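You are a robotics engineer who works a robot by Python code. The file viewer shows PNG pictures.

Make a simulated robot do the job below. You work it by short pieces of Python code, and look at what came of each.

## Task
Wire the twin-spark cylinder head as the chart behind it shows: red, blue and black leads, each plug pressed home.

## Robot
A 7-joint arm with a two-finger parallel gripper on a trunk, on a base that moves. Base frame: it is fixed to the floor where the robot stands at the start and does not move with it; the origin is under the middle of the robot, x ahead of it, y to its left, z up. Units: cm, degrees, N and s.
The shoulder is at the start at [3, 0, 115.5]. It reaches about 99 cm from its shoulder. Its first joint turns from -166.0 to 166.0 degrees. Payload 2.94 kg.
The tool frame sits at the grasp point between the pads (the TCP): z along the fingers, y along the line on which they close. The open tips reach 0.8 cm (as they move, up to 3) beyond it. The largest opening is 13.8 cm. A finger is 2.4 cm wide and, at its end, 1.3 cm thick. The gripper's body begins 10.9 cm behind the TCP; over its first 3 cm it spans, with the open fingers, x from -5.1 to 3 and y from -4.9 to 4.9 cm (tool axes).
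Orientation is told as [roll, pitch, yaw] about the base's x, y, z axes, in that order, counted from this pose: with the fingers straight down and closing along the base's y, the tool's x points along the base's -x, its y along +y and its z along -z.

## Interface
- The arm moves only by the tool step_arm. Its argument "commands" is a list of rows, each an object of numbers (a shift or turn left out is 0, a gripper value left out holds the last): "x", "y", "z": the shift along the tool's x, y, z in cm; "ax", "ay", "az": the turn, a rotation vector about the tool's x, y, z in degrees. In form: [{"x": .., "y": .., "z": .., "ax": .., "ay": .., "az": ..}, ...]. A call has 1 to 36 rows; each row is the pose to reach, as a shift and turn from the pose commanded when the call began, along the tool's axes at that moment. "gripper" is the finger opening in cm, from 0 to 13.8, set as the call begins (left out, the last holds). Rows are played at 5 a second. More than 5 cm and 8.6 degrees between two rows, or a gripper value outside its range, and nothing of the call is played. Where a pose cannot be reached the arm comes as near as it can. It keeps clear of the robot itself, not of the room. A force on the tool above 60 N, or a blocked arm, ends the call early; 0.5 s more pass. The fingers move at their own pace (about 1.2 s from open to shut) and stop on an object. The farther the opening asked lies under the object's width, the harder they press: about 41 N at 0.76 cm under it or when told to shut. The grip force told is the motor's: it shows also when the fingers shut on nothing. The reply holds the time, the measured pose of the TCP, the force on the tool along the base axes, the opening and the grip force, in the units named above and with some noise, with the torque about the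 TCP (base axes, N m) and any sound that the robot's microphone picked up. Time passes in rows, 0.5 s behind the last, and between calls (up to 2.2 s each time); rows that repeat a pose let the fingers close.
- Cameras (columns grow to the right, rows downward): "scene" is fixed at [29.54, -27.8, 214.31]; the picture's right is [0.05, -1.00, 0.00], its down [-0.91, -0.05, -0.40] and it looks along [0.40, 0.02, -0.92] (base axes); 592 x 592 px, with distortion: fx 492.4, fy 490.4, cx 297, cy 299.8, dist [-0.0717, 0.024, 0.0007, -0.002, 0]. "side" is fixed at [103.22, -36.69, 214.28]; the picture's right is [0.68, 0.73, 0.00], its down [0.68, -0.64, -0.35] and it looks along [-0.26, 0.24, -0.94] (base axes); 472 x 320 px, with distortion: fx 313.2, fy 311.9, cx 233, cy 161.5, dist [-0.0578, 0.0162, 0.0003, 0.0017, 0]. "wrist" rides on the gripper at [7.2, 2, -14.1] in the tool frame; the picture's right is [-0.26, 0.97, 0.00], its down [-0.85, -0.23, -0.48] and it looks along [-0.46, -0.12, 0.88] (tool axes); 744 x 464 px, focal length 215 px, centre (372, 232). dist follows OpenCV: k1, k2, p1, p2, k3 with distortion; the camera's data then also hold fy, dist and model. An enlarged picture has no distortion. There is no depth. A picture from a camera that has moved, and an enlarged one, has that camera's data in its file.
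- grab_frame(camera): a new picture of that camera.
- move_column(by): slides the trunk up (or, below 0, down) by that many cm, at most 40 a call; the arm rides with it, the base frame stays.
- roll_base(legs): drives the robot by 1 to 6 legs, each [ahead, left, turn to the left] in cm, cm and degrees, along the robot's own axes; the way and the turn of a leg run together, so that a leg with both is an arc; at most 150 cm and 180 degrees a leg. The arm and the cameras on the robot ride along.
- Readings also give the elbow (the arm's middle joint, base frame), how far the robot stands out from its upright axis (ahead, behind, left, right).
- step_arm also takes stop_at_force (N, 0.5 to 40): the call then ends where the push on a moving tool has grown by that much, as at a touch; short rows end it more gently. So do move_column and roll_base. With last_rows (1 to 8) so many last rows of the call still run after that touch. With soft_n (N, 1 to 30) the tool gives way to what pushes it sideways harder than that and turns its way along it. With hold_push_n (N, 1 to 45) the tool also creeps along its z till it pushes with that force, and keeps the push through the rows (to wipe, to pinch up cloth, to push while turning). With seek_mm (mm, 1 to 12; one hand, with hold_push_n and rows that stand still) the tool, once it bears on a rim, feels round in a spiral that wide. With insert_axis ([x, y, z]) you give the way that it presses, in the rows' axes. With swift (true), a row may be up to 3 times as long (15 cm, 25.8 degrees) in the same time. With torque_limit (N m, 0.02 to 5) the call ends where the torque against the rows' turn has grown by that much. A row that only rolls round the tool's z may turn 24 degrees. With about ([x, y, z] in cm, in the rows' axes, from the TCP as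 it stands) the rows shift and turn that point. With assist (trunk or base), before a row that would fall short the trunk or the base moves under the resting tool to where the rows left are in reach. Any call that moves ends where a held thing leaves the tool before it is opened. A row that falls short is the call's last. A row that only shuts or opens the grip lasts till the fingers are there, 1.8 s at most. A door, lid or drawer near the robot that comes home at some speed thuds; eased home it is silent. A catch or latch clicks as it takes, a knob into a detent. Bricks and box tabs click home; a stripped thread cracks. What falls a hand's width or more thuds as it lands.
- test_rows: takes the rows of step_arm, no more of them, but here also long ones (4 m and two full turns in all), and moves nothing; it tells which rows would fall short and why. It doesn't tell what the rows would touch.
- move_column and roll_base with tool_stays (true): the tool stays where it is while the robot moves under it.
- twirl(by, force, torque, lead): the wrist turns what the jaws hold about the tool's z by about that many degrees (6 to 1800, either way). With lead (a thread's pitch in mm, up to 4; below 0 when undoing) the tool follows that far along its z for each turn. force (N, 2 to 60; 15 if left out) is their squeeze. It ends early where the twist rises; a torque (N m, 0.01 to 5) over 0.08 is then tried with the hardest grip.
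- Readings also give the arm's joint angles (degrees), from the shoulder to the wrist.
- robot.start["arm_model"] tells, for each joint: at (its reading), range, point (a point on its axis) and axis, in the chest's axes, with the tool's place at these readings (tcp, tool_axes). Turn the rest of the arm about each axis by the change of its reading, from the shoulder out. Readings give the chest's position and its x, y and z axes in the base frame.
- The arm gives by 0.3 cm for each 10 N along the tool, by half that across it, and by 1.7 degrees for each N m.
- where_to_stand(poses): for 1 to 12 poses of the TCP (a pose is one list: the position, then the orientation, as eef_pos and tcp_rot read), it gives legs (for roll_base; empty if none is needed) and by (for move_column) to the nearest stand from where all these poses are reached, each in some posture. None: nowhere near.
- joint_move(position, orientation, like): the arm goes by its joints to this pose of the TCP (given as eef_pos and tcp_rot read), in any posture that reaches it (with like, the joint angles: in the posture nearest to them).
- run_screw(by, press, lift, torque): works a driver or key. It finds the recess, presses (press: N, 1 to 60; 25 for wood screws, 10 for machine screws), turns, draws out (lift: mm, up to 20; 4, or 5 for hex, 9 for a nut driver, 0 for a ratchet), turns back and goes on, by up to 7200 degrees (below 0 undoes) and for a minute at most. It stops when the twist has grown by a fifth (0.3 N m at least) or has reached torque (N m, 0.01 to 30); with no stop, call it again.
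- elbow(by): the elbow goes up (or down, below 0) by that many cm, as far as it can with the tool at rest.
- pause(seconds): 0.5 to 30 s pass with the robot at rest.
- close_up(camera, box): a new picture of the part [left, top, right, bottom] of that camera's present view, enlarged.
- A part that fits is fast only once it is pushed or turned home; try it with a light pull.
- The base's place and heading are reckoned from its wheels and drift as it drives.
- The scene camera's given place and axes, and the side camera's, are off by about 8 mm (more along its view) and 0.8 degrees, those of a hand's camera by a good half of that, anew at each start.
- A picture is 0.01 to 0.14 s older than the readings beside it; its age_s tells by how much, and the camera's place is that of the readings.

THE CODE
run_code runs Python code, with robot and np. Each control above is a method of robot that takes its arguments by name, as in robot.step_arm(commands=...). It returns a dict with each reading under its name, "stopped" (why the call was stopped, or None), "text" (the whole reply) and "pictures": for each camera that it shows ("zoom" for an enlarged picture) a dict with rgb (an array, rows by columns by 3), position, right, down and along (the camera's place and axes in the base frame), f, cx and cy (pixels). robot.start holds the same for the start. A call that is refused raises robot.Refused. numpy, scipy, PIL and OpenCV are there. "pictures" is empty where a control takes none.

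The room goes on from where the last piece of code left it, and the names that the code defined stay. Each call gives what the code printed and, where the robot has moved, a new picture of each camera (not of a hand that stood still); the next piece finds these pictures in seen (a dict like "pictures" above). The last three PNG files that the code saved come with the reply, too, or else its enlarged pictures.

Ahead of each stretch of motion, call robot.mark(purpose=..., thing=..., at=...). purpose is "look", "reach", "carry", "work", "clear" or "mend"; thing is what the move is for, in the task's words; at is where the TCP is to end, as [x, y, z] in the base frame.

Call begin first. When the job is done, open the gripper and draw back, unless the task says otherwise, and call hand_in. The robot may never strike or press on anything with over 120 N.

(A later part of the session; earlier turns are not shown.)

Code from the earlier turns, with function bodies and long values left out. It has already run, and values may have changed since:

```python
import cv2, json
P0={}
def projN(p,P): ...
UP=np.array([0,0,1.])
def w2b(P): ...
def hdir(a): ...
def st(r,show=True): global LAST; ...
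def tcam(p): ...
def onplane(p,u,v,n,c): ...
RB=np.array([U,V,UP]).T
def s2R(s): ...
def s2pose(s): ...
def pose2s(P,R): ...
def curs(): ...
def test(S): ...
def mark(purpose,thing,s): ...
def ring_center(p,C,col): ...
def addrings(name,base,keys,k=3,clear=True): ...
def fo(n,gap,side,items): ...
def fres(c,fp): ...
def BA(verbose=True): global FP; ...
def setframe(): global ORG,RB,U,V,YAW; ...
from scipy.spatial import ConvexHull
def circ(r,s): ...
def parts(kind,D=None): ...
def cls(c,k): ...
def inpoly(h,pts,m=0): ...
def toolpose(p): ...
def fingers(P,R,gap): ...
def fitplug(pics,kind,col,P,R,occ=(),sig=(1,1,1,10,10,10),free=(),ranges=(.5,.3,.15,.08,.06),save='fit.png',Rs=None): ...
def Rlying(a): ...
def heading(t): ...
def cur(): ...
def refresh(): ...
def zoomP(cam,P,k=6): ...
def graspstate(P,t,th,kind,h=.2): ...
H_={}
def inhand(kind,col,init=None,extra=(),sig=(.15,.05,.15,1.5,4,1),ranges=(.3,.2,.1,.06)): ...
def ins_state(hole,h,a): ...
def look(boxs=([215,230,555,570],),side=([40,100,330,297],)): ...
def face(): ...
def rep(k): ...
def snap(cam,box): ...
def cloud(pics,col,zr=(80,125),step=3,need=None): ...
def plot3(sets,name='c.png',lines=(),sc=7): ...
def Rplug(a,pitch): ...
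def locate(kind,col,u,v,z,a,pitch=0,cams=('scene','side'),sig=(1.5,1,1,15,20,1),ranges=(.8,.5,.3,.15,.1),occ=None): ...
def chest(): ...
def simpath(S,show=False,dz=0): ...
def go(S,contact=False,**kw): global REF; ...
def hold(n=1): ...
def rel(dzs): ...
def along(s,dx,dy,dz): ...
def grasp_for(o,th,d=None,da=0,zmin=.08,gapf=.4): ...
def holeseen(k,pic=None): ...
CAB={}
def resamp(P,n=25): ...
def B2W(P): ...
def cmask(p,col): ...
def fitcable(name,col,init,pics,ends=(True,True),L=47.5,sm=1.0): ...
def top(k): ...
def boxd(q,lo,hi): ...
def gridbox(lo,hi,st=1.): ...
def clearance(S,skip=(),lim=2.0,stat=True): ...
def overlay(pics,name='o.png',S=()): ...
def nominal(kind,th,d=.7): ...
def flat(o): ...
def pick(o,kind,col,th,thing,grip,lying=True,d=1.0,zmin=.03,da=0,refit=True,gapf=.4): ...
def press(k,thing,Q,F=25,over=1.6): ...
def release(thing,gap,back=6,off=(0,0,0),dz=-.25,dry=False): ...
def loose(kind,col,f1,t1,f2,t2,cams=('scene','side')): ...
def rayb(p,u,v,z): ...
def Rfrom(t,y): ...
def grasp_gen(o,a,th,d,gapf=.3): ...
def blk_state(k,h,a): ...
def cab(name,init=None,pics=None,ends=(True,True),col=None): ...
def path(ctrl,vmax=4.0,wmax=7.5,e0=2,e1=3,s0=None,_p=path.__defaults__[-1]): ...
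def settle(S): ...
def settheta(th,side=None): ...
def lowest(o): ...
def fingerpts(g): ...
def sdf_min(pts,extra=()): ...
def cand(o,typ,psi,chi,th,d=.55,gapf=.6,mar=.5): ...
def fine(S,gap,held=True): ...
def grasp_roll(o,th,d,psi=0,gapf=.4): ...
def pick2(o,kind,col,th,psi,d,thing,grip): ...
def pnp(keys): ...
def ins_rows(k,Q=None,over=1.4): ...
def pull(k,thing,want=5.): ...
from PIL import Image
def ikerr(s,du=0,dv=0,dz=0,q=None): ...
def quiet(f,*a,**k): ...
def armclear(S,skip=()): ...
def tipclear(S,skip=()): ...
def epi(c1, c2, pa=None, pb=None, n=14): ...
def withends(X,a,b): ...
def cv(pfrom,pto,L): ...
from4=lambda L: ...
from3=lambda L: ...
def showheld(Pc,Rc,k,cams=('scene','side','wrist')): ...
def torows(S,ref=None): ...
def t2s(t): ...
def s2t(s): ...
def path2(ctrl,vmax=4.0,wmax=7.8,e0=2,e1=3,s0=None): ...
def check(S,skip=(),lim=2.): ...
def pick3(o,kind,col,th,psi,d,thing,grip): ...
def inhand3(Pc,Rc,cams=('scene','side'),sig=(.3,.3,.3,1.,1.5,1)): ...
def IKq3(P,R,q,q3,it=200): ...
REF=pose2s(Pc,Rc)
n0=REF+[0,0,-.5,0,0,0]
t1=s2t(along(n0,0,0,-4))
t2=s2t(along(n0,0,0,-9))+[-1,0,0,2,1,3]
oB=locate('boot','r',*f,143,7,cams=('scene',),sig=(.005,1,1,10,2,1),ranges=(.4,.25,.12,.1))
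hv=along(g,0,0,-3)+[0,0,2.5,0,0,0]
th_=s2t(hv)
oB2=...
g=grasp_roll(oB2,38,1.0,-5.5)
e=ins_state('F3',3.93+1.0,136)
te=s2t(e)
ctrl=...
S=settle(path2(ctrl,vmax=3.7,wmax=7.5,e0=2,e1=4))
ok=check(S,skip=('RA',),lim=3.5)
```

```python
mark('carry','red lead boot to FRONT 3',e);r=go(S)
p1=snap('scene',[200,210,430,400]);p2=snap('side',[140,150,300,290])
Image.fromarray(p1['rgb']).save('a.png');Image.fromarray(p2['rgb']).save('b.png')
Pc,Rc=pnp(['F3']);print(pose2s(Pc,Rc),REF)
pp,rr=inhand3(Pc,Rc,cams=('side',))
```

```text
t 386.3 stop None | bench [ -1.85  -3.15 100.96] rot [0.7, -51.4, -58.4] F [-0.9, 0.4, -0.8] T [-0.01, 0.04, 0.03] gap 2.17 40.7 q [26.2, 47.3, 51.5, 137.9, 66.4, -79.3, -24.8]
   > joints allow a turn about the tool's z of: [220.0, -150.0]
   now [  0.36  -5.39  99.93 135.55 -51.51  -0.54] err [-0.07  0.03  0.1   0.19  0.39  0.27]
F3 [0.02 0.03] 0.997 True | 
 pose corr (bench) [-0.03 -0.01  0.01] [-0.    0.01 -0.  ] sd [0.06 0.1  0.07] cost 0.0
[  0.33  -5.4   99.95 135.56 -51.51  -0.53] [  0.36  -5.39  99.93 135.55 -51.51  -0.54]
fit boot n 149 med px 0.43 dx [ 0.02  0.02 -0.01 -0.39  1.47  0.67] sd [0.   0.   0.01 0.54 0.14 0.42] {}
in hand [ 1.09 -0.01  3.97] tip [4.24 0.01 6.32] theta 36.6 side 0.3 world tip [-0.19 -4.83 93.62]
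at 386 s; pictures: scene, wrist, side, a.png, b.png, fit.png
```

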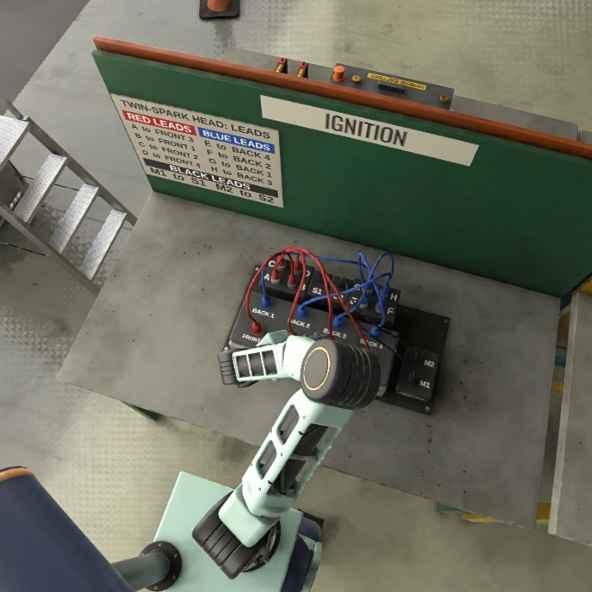

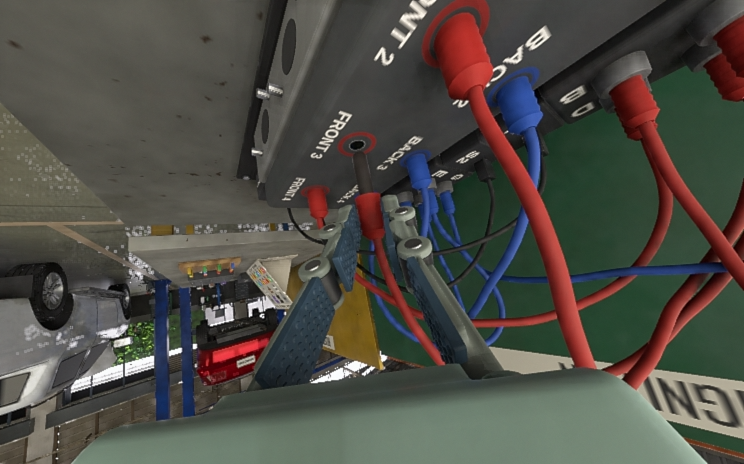

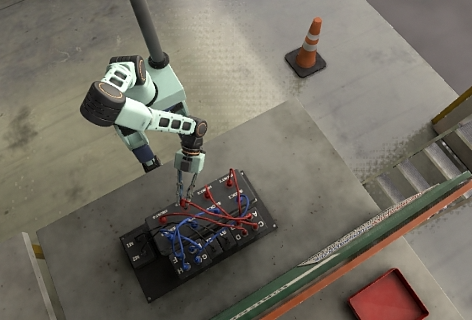

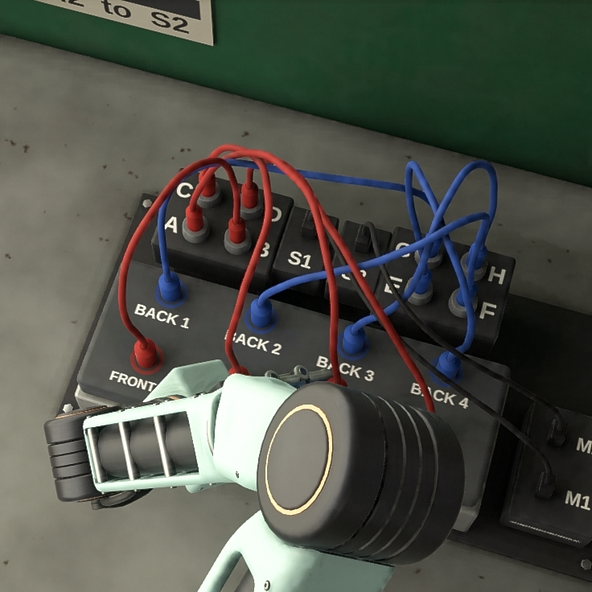

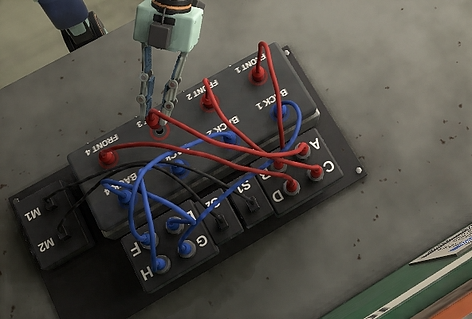

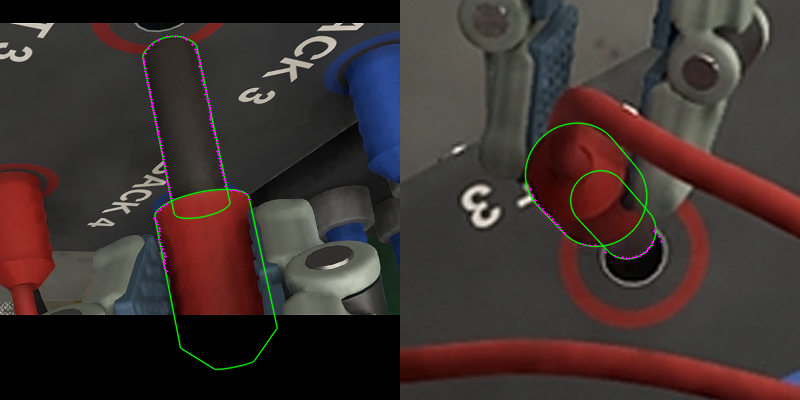

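```python
H_['p']=pp.copy();H_['r']=rr;settheta(36.8,.2)
REF=pose2s(Pc,Rc)
ok=press('F3','red lead boot into FRONT 3',None,over=1.7);print(ok)
if ok: ok2=pull('F3','red lead boot in FRONT 3')
p1=snap('scene',[200,210,430,400]);p2=snap('side',[140,150,300,290])
Image.fromarray(p1['rgb']).save('a.png');Image.fromarray(p2['rgb']).save('b.png')
```

```text
t 390.1 stop stopped in row 16: the force on the tool changed by as much as was asked; the commanded pose now lies on the row's line, as far along as the tool got | bench [-1.85 -3.19 95.58] rot [-0.4, -54.5, -58.4] F [-1.8, -1.7, 3.2] T [-0.21, 0.01, 0.03] gap 2.17 40.4 q [18.8, 57.4, 43.2, 134.5, 60.4, -85.9, -17.8]
   > joints allow a turn about the tool's z of: [210.0, -170.0]
   > heard: snap
   > stopped in row 16: the force on the tool changed by as much as was asked; the commanded pose now lies on the row's line, as far along as the tool got
   now [  0.38  -5.47  94.8  135.54 -54.53   0.64] err [-0.04 -0.07  1.58 -0.02 -1.33  0.31]
   face rel hole [-0.   -0.11 -0.13] force bench [-1.34 -2.08  3.2 ]
True
t 391.0 stop None | bench [-1.65 -3.26 95.75] rot [-0.4, -52.9, -58.3] F [-0.2, 0.4, -7.0] T [0.09, 0.12, 0.04] gap 2.17 40.8 q [20.0, 56.4, 43.9, 134.9, 60.8, -84.0, -18.8]
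   > mean force: [-1.03, 0.06, -6.62]
   > joints allow a turn about the tool's z of: [210.0, -170.0]
   now [  0.41  -5.52  94.91 135.35 -53.12   0.26] err [ 0.03 -0.05 -0.31 -0.19  1.41 -0.38]
   face rel hole [-0.01 -0.11 -0.02] force bench [-0.29  0.34 -7.  ]
   HOLDS 0.12
at 391 s; pictures: scene, wrist, side, a.png, b.png
```

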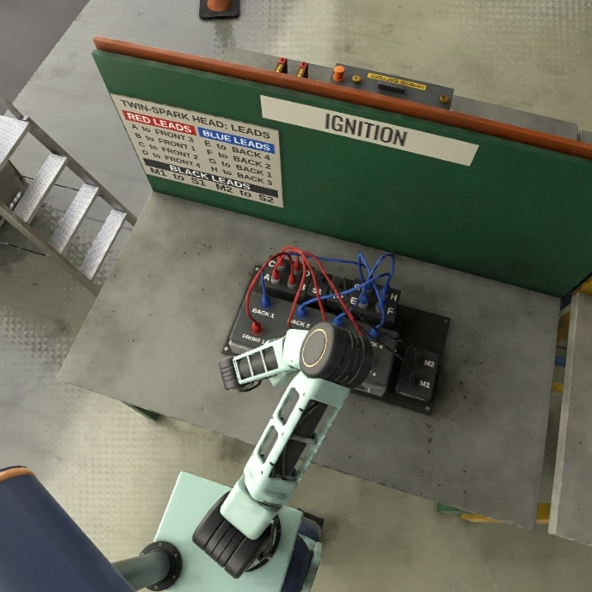

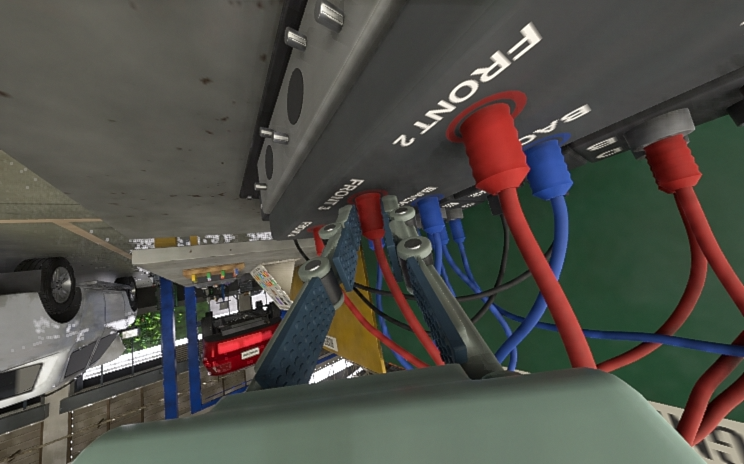

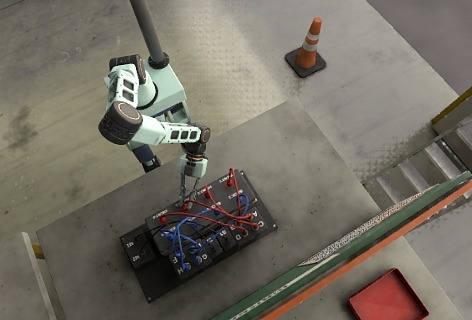

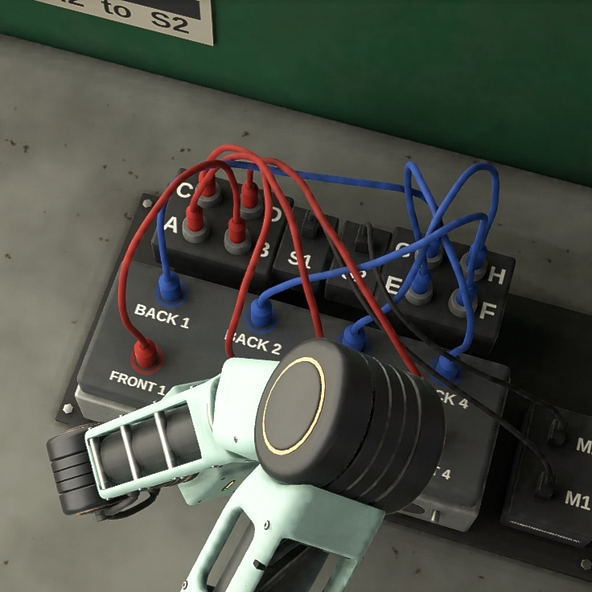

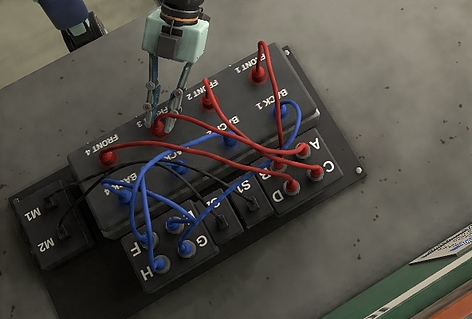

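```python
X=epi([(193,212),(198,185),(208,158),(228,147),(262,160),(290,205),(305,265),(322,340),(330,385)],[(303,150),(285,154),(255,152),(220,140),(190,122),(172,114),(162,117),(160,125)])
del CAB['RA'];cab('AF3',withends(X,'A','F3'),[p1,p2],col='r')
X=epi([(207,174),(215,160),(240,155),(262,172),(268,210),(252,270),(235,320),(229,350),(235,370)],[(317,170),(295,170),(265,158),(240,133),(218,103),(207,82),(204,85),(208,98)])
cab('CF2',withends(X,'C','F2'),[p1,p2],col='r');cab('BF1',pics=[p1,p2]);overlay([p1,p2])
n0=REF+[0,0,-.35,0,0,0];t1=s2t(along(n0,0,0,-3.5));t2=s2t(along(n0,0,0,-7))+[-1,0,0,0,-5,-2]
ctrl=[t1,t2,[-12,6,103,132,26,-38],[-14,18,108,128,24,-36]]
S=np.vstack([[n0,n0],path2(ctrl,s0=n0,vmax=3.2,wmax=7,e0=2,e1=3)]);ok=check(S,lim=3)
```

```text
AF3 [[15.8, 14.9, 97.1], [16.9, 14.0, 102.9], [17.5, 11.9, 108.4], [15.3, 8.0, 112.2], [11.1, 3.9, 113.0], [6.6, 0.8, 111.0], [2.9, -1.9, 107.1], [0.7, -3.7, 101.9], [0.0, -4.9, 96.1]]
CF2 [[20.2, 14.8, 97.1], [19.4, 12.7, 102.6], [18.1, 9.9, 107.6], [15.1, 7.0, 111.8], [10.0, 4.9, 113.9], [4.4, 4.7, 112.5], [1.0, 5.4, 107.9], [0.0, 5.8, 102.0], [-0.0, 5.1, 96.1]]
BF1 [[15.9, 10.2, 97.1], [16.0, 10.3, 103.1], [15.2, 10.7, 109.0], [12.3, 12.0, 113.9], [7.1, 13.8, 115.8], [2.2, 15.5, 113.3], [-0.3, 16.0, 108.0], [-0.5, 15.7, 102.1], [0.0, 15.0, 96.2]]
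  clearance: {'AF3/tips': (0.6, 2), 'AF3/fingers': (1.5, 1), 'head/tips': (0.5, 1), 'head/fingers': (1.9, 1)}
  ik end [  -5.   48.   72.  119.  112. -100.  -18.] worst err 0.0 min margin 9 elbow [-20.   6. 146.]
  forearm axis to cables {} end elbow [-20.   6. 146.] wrist [-26.  36. 129.]
15 every row is in reach
at 391 s; pictures: scene, wrist, side, o.png
```

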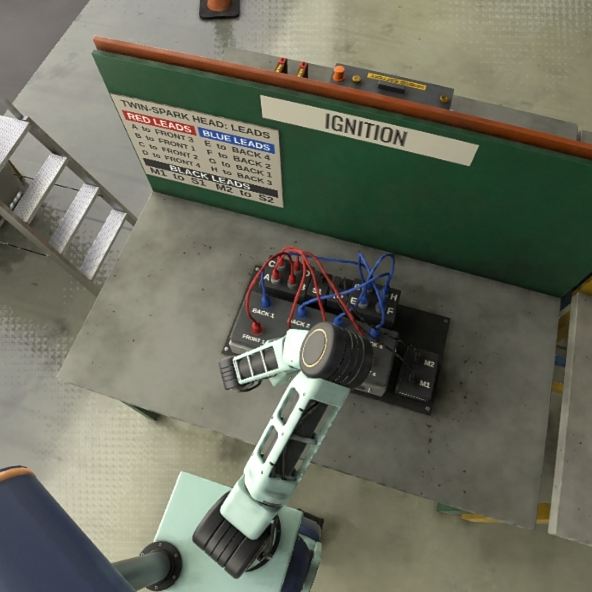

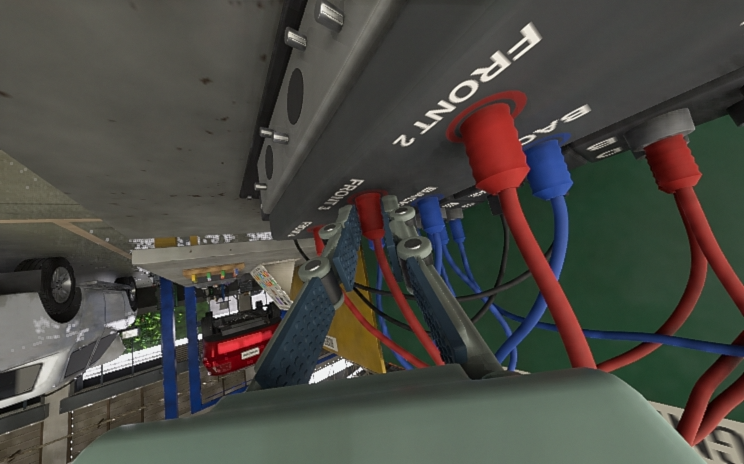

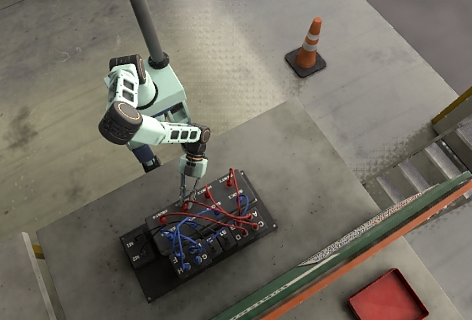

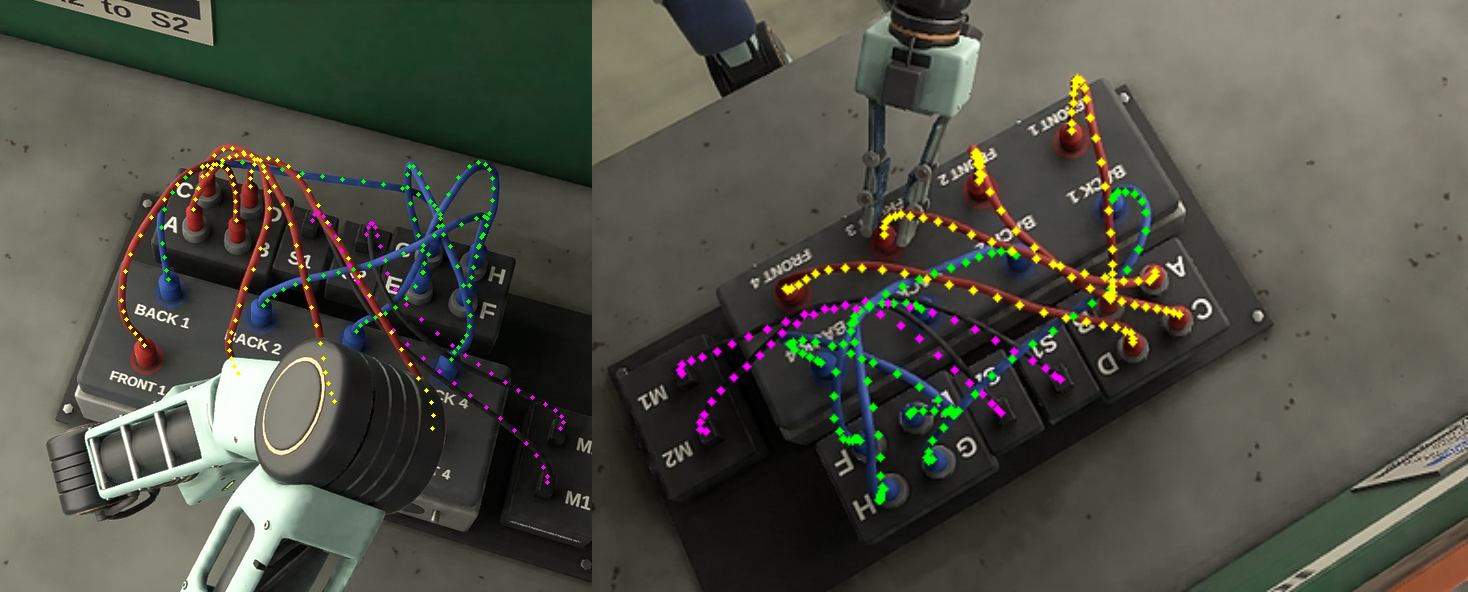

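```python
ctrl=[t1,t2,[-12,6,103,132,26,-38],[-15,26,108,126,24,-34]]
S=np.vstack([[n0,n0],path2(ctrl,s0=n0,vmax=3.4,wmax=7,e0=2,e1=3)])
if check(S,lim=3):
    mark('clear','red lead boot in FRONT 3',S[-1]);r=go(S,gripper=4.5)
p1=snap('scene',[225,225,455,425]);p2=snap('side',[110,155,290,305]);pc=snap('scene',[105,85,295,215])
Image.fromarray(p1['rgb']).save('a.png');Image.fromarray(p2['rgb']).save('b.png');Image.fromarray(pc['rgb']).save('c.png')
```

```text
clearance: {'AF3/tips': (0.6, 2), 'AF3/fingers': (1.5, 1), 'head/tips': (0.5, 1), 'head/fingers': (1.9, 1)}
  ik end [ -16.   53.   70.  107.  112. -104.  -16.] worst err 0.0 min margin 9 elbow [-19.  12. 144.]
  forearm axis to cables {} end elbow [-19.  12. 144.] wrist [-27.  43. 130.]
16 every row is in reach
t 394.7 stop None | bench [-16.7   28.15 110.25] rot [-0.8, -40.5, -67.1] F [1.2, -0.6, 0.1] T [0.0, -0.03, 0.0] gap 4.52 0.1 q [-17.1, 47.8, 66.5, 107.8, 115.8, -99.3, -18.8]
   > joints allow a turn about the tool's z of: [200.0, -160.0]
   now [-14.99  25.81 108.65 126.76 -40.51   0.9 ] err [ 0.01 -0.19  0.65  0.49  1.1   0.21]
at 395 s; pictures: scene, wrist, side, a.png, b.png, c.png
```

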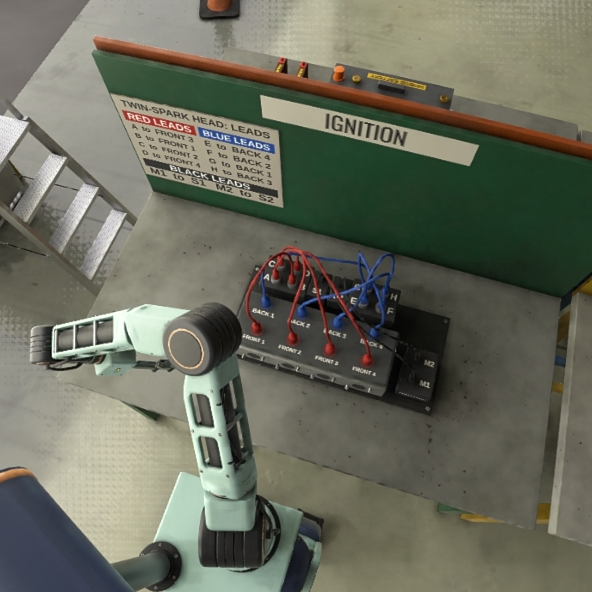

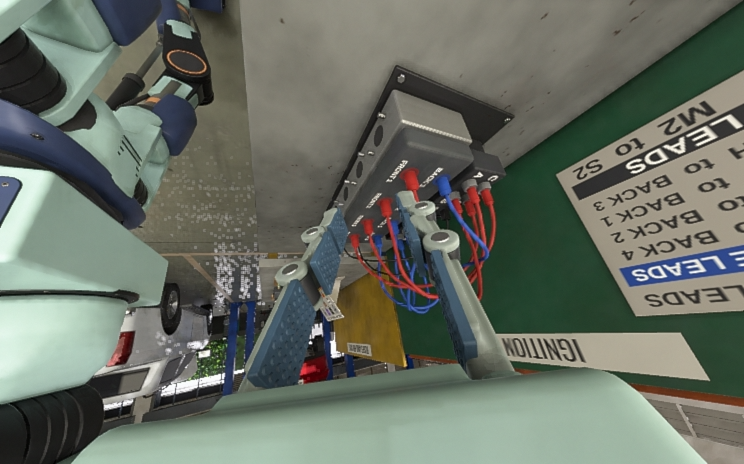

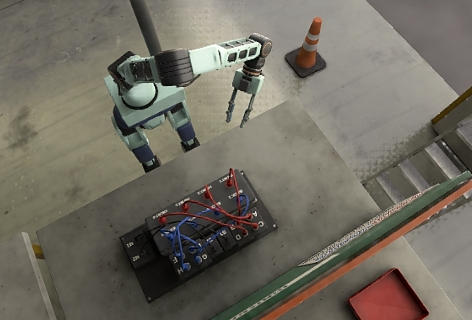

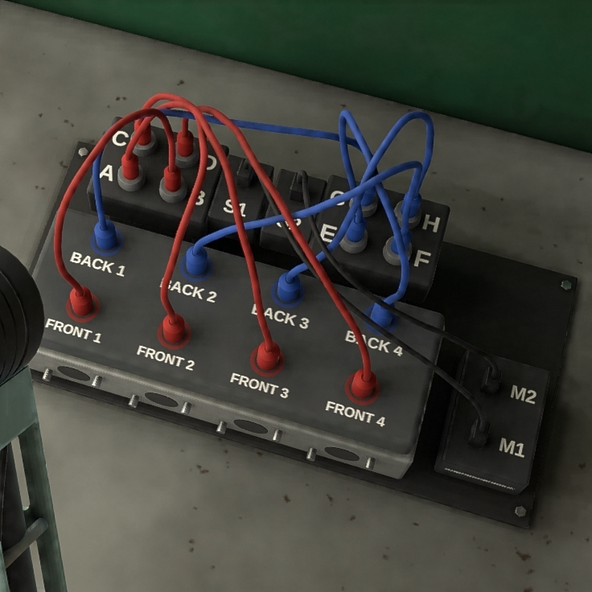

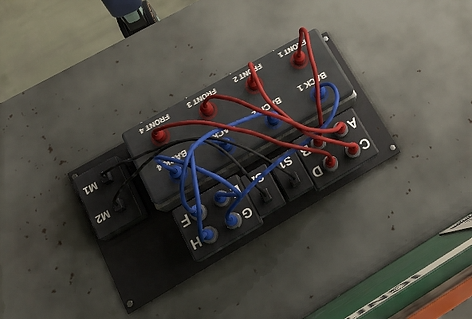

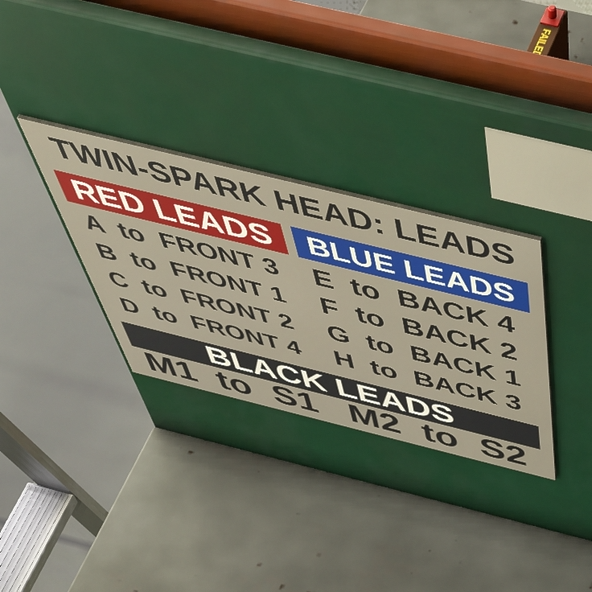

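```python
print(list(P0))
def seatsheet(cam,name):
    T=[]
    for k in ['A','B','C','D','E','F','G','H','F1','F2','F3','F4','B1','B2','B3','B4','S1','S2','M1','M2']:
        kind='pin' if len(k)==1 else 'boot' if k[0] in 'FB' else 'blk'
        p=zoomP(cam,P0[k]+1.2*UP);im=p['rgb'].copy()
        if kind=='blk': im=(255*(im/255.)**.6).astype(np.uint8)
        best=None
        for hd in ((0,90) if kind=='blk' else (0,)):
            r=Rfrom(-UP,hdir(hd));pt=max(parts(kind),key=lambda x:-x[:,2].min())
            uv=projN(p,pt@r.T+P0[k])
            if kind!='blk' or hd==HD: cv2.polylines(im,[(uv[ConvexHull(uv).vertices]*16).astype(np.int32)],True,(0,255,0),1,cv2.LINE_AA,4)
        c0=projN(p,np.array([P0[k]+1.2*UP]))[0];w=2.6*p['f']/((P0[k]-p['position'])@p['along'])
        M=np.array([[140/w,0,140-c0[0]*140/w],[0,140/w,140-c0[1]*140/w]]);t=cv2.warpAffine(im,M,(280,280),flags=cv2.INTER_CUBIC)
        cv2.putText(t,k,(5,22),0,.8,(255,255,0),2);T.append(t)
    Image.fromarray(np.vstack([np.hstack(T[i:i+5]) for i in range(0,20,5)])).save(name)
HD=90
seatsheet('scene','s1.png');seatsheet('side','s2.png')
```

```text
['B1', 'B2', 'B3', 'B4', 'F1', 'F2', 'F3', 'F4', 'A', 'B', 'C', 'D', 'E', 'F', 'G', 'H', 'S1', 'S2', 'M1', 'M2', 'boltFL', 'boltBL', 'boltFR', 'boltBR', 'tL1', 'tL2', 'tL3', 'tR1', 'tR2', 'tR3', 'oR1', 'oR2', 'oR3', 'oR4', 'oL2', 'oL3', 'oL4']
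at 395 s; pictures: s1.png, s2.png
```

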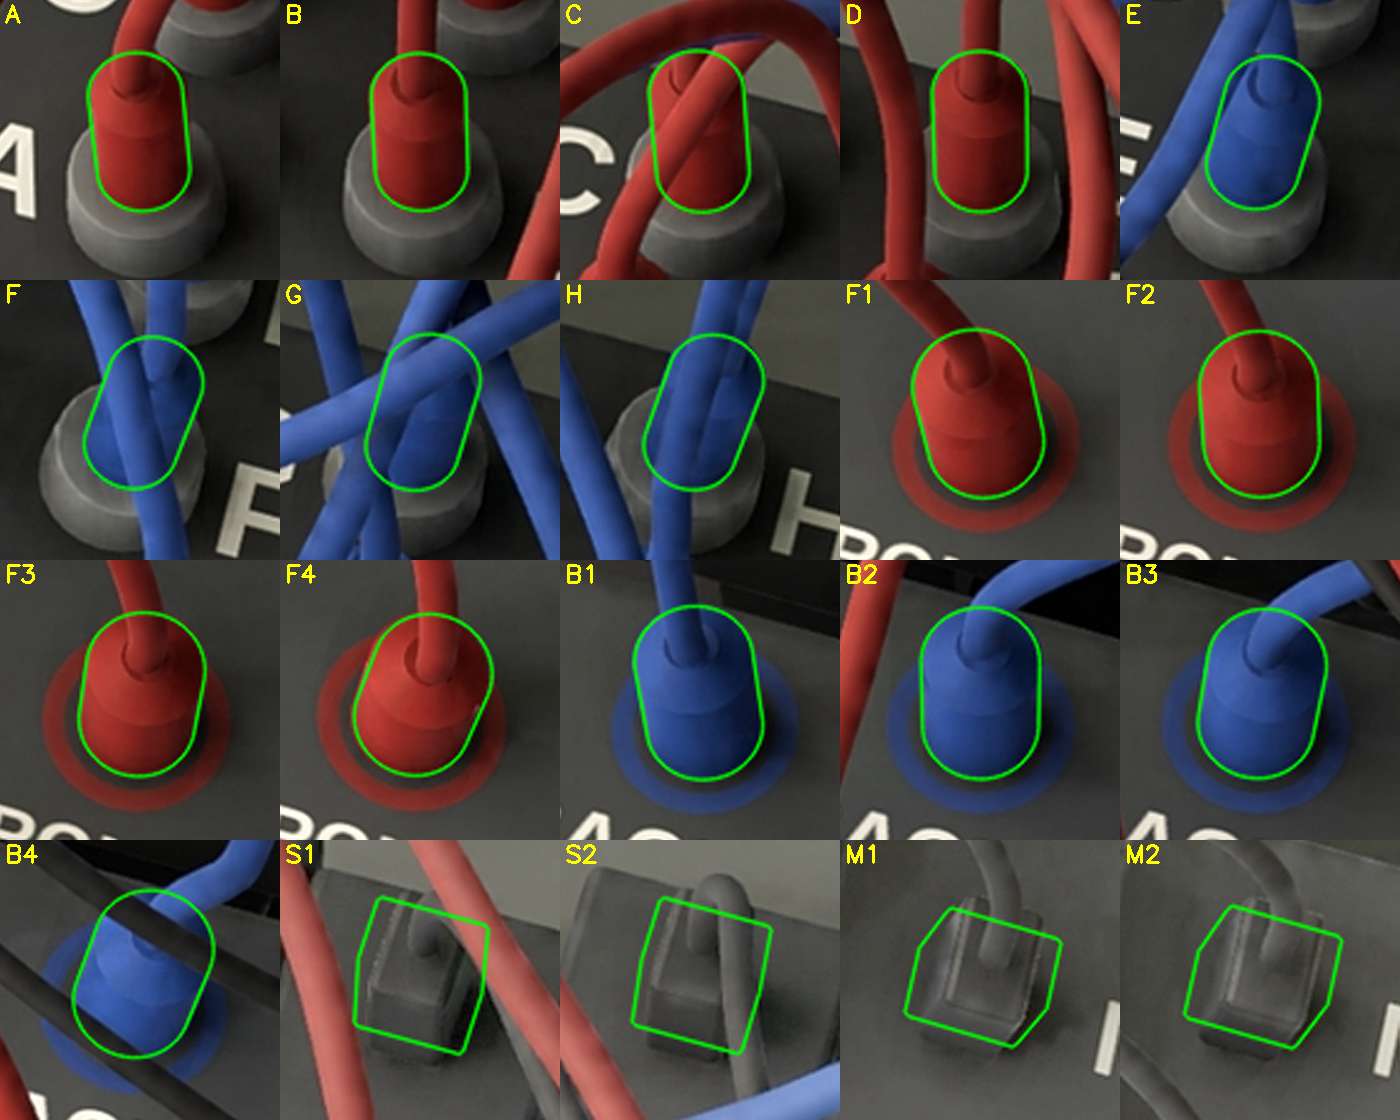

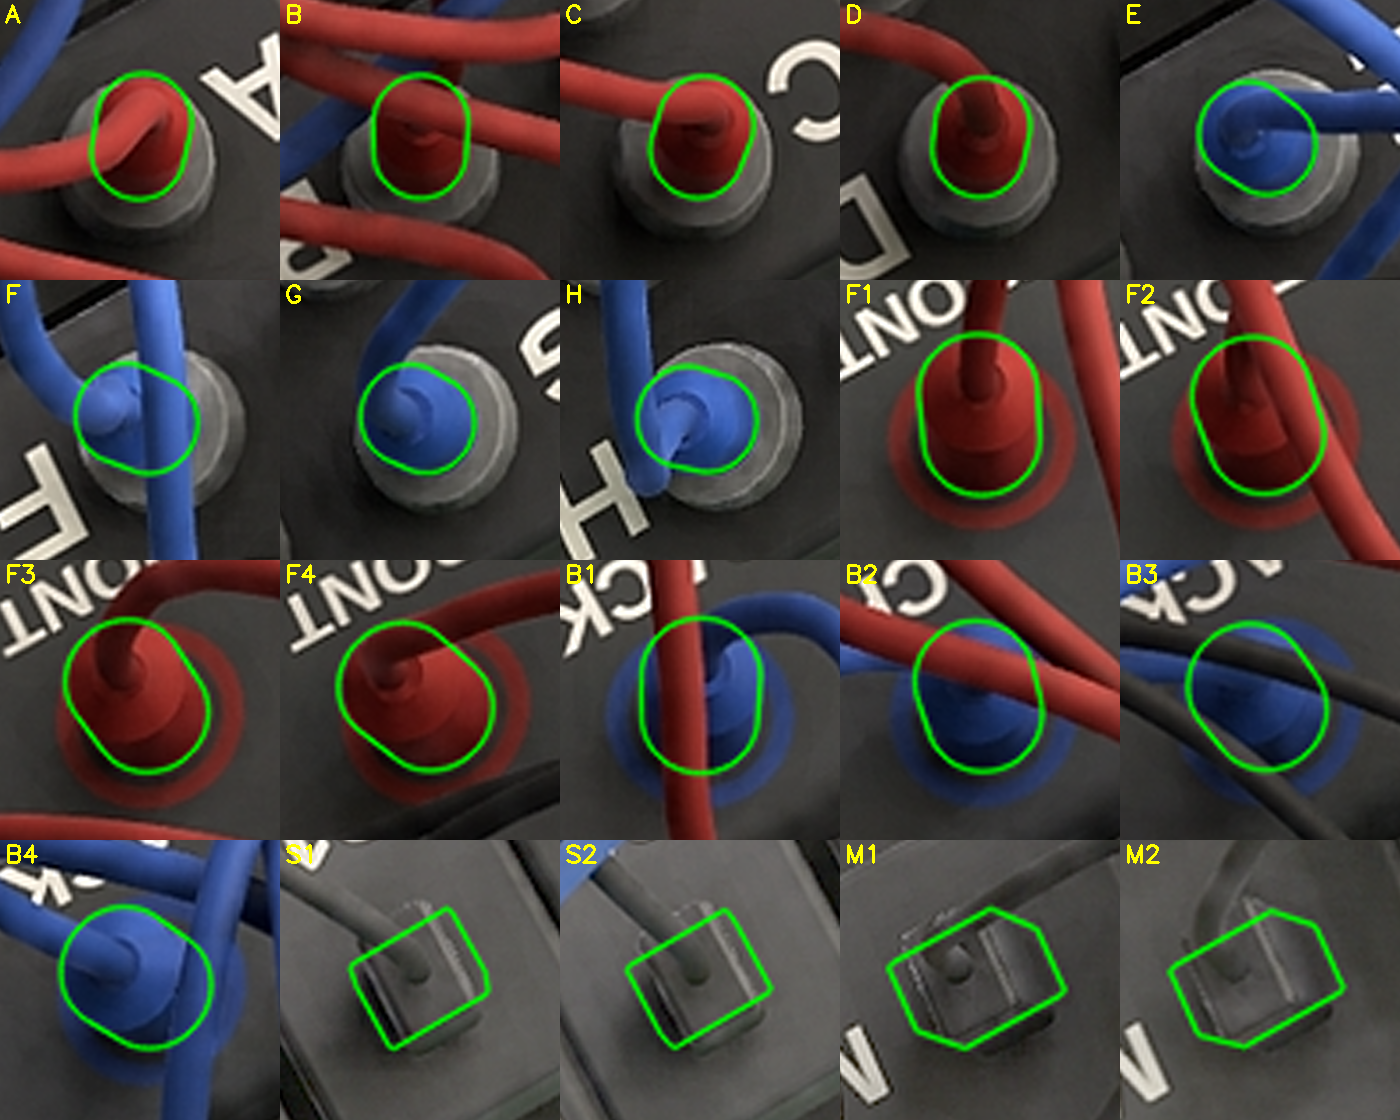

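```python
HD=0
seatsheet('scene','s1.png');seatsheet('side','s2.png')
a=np.array(Image.open('s1.png'))[840:,280:];b=np.array(Image.open('s2.png'))[840:,280:]
import os;os.remove('s1.png');os.remove('s2.png')
Image.fromarray(np.vstack([a,b])).save('k.png')
```

```text
at 395 s; pictures: k.png
```

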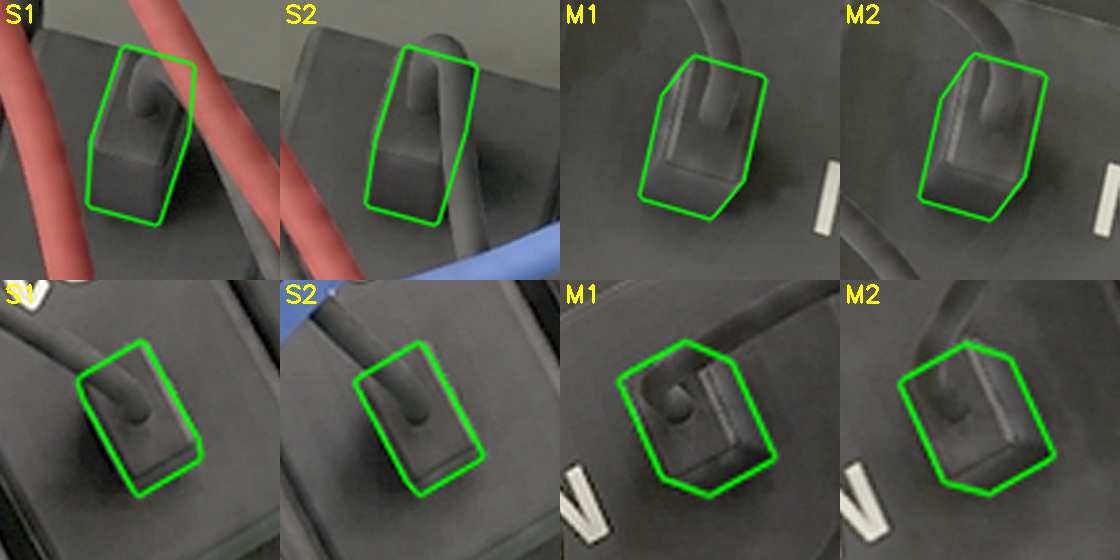

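Request:
hand_in()

```text
Handed in.
```

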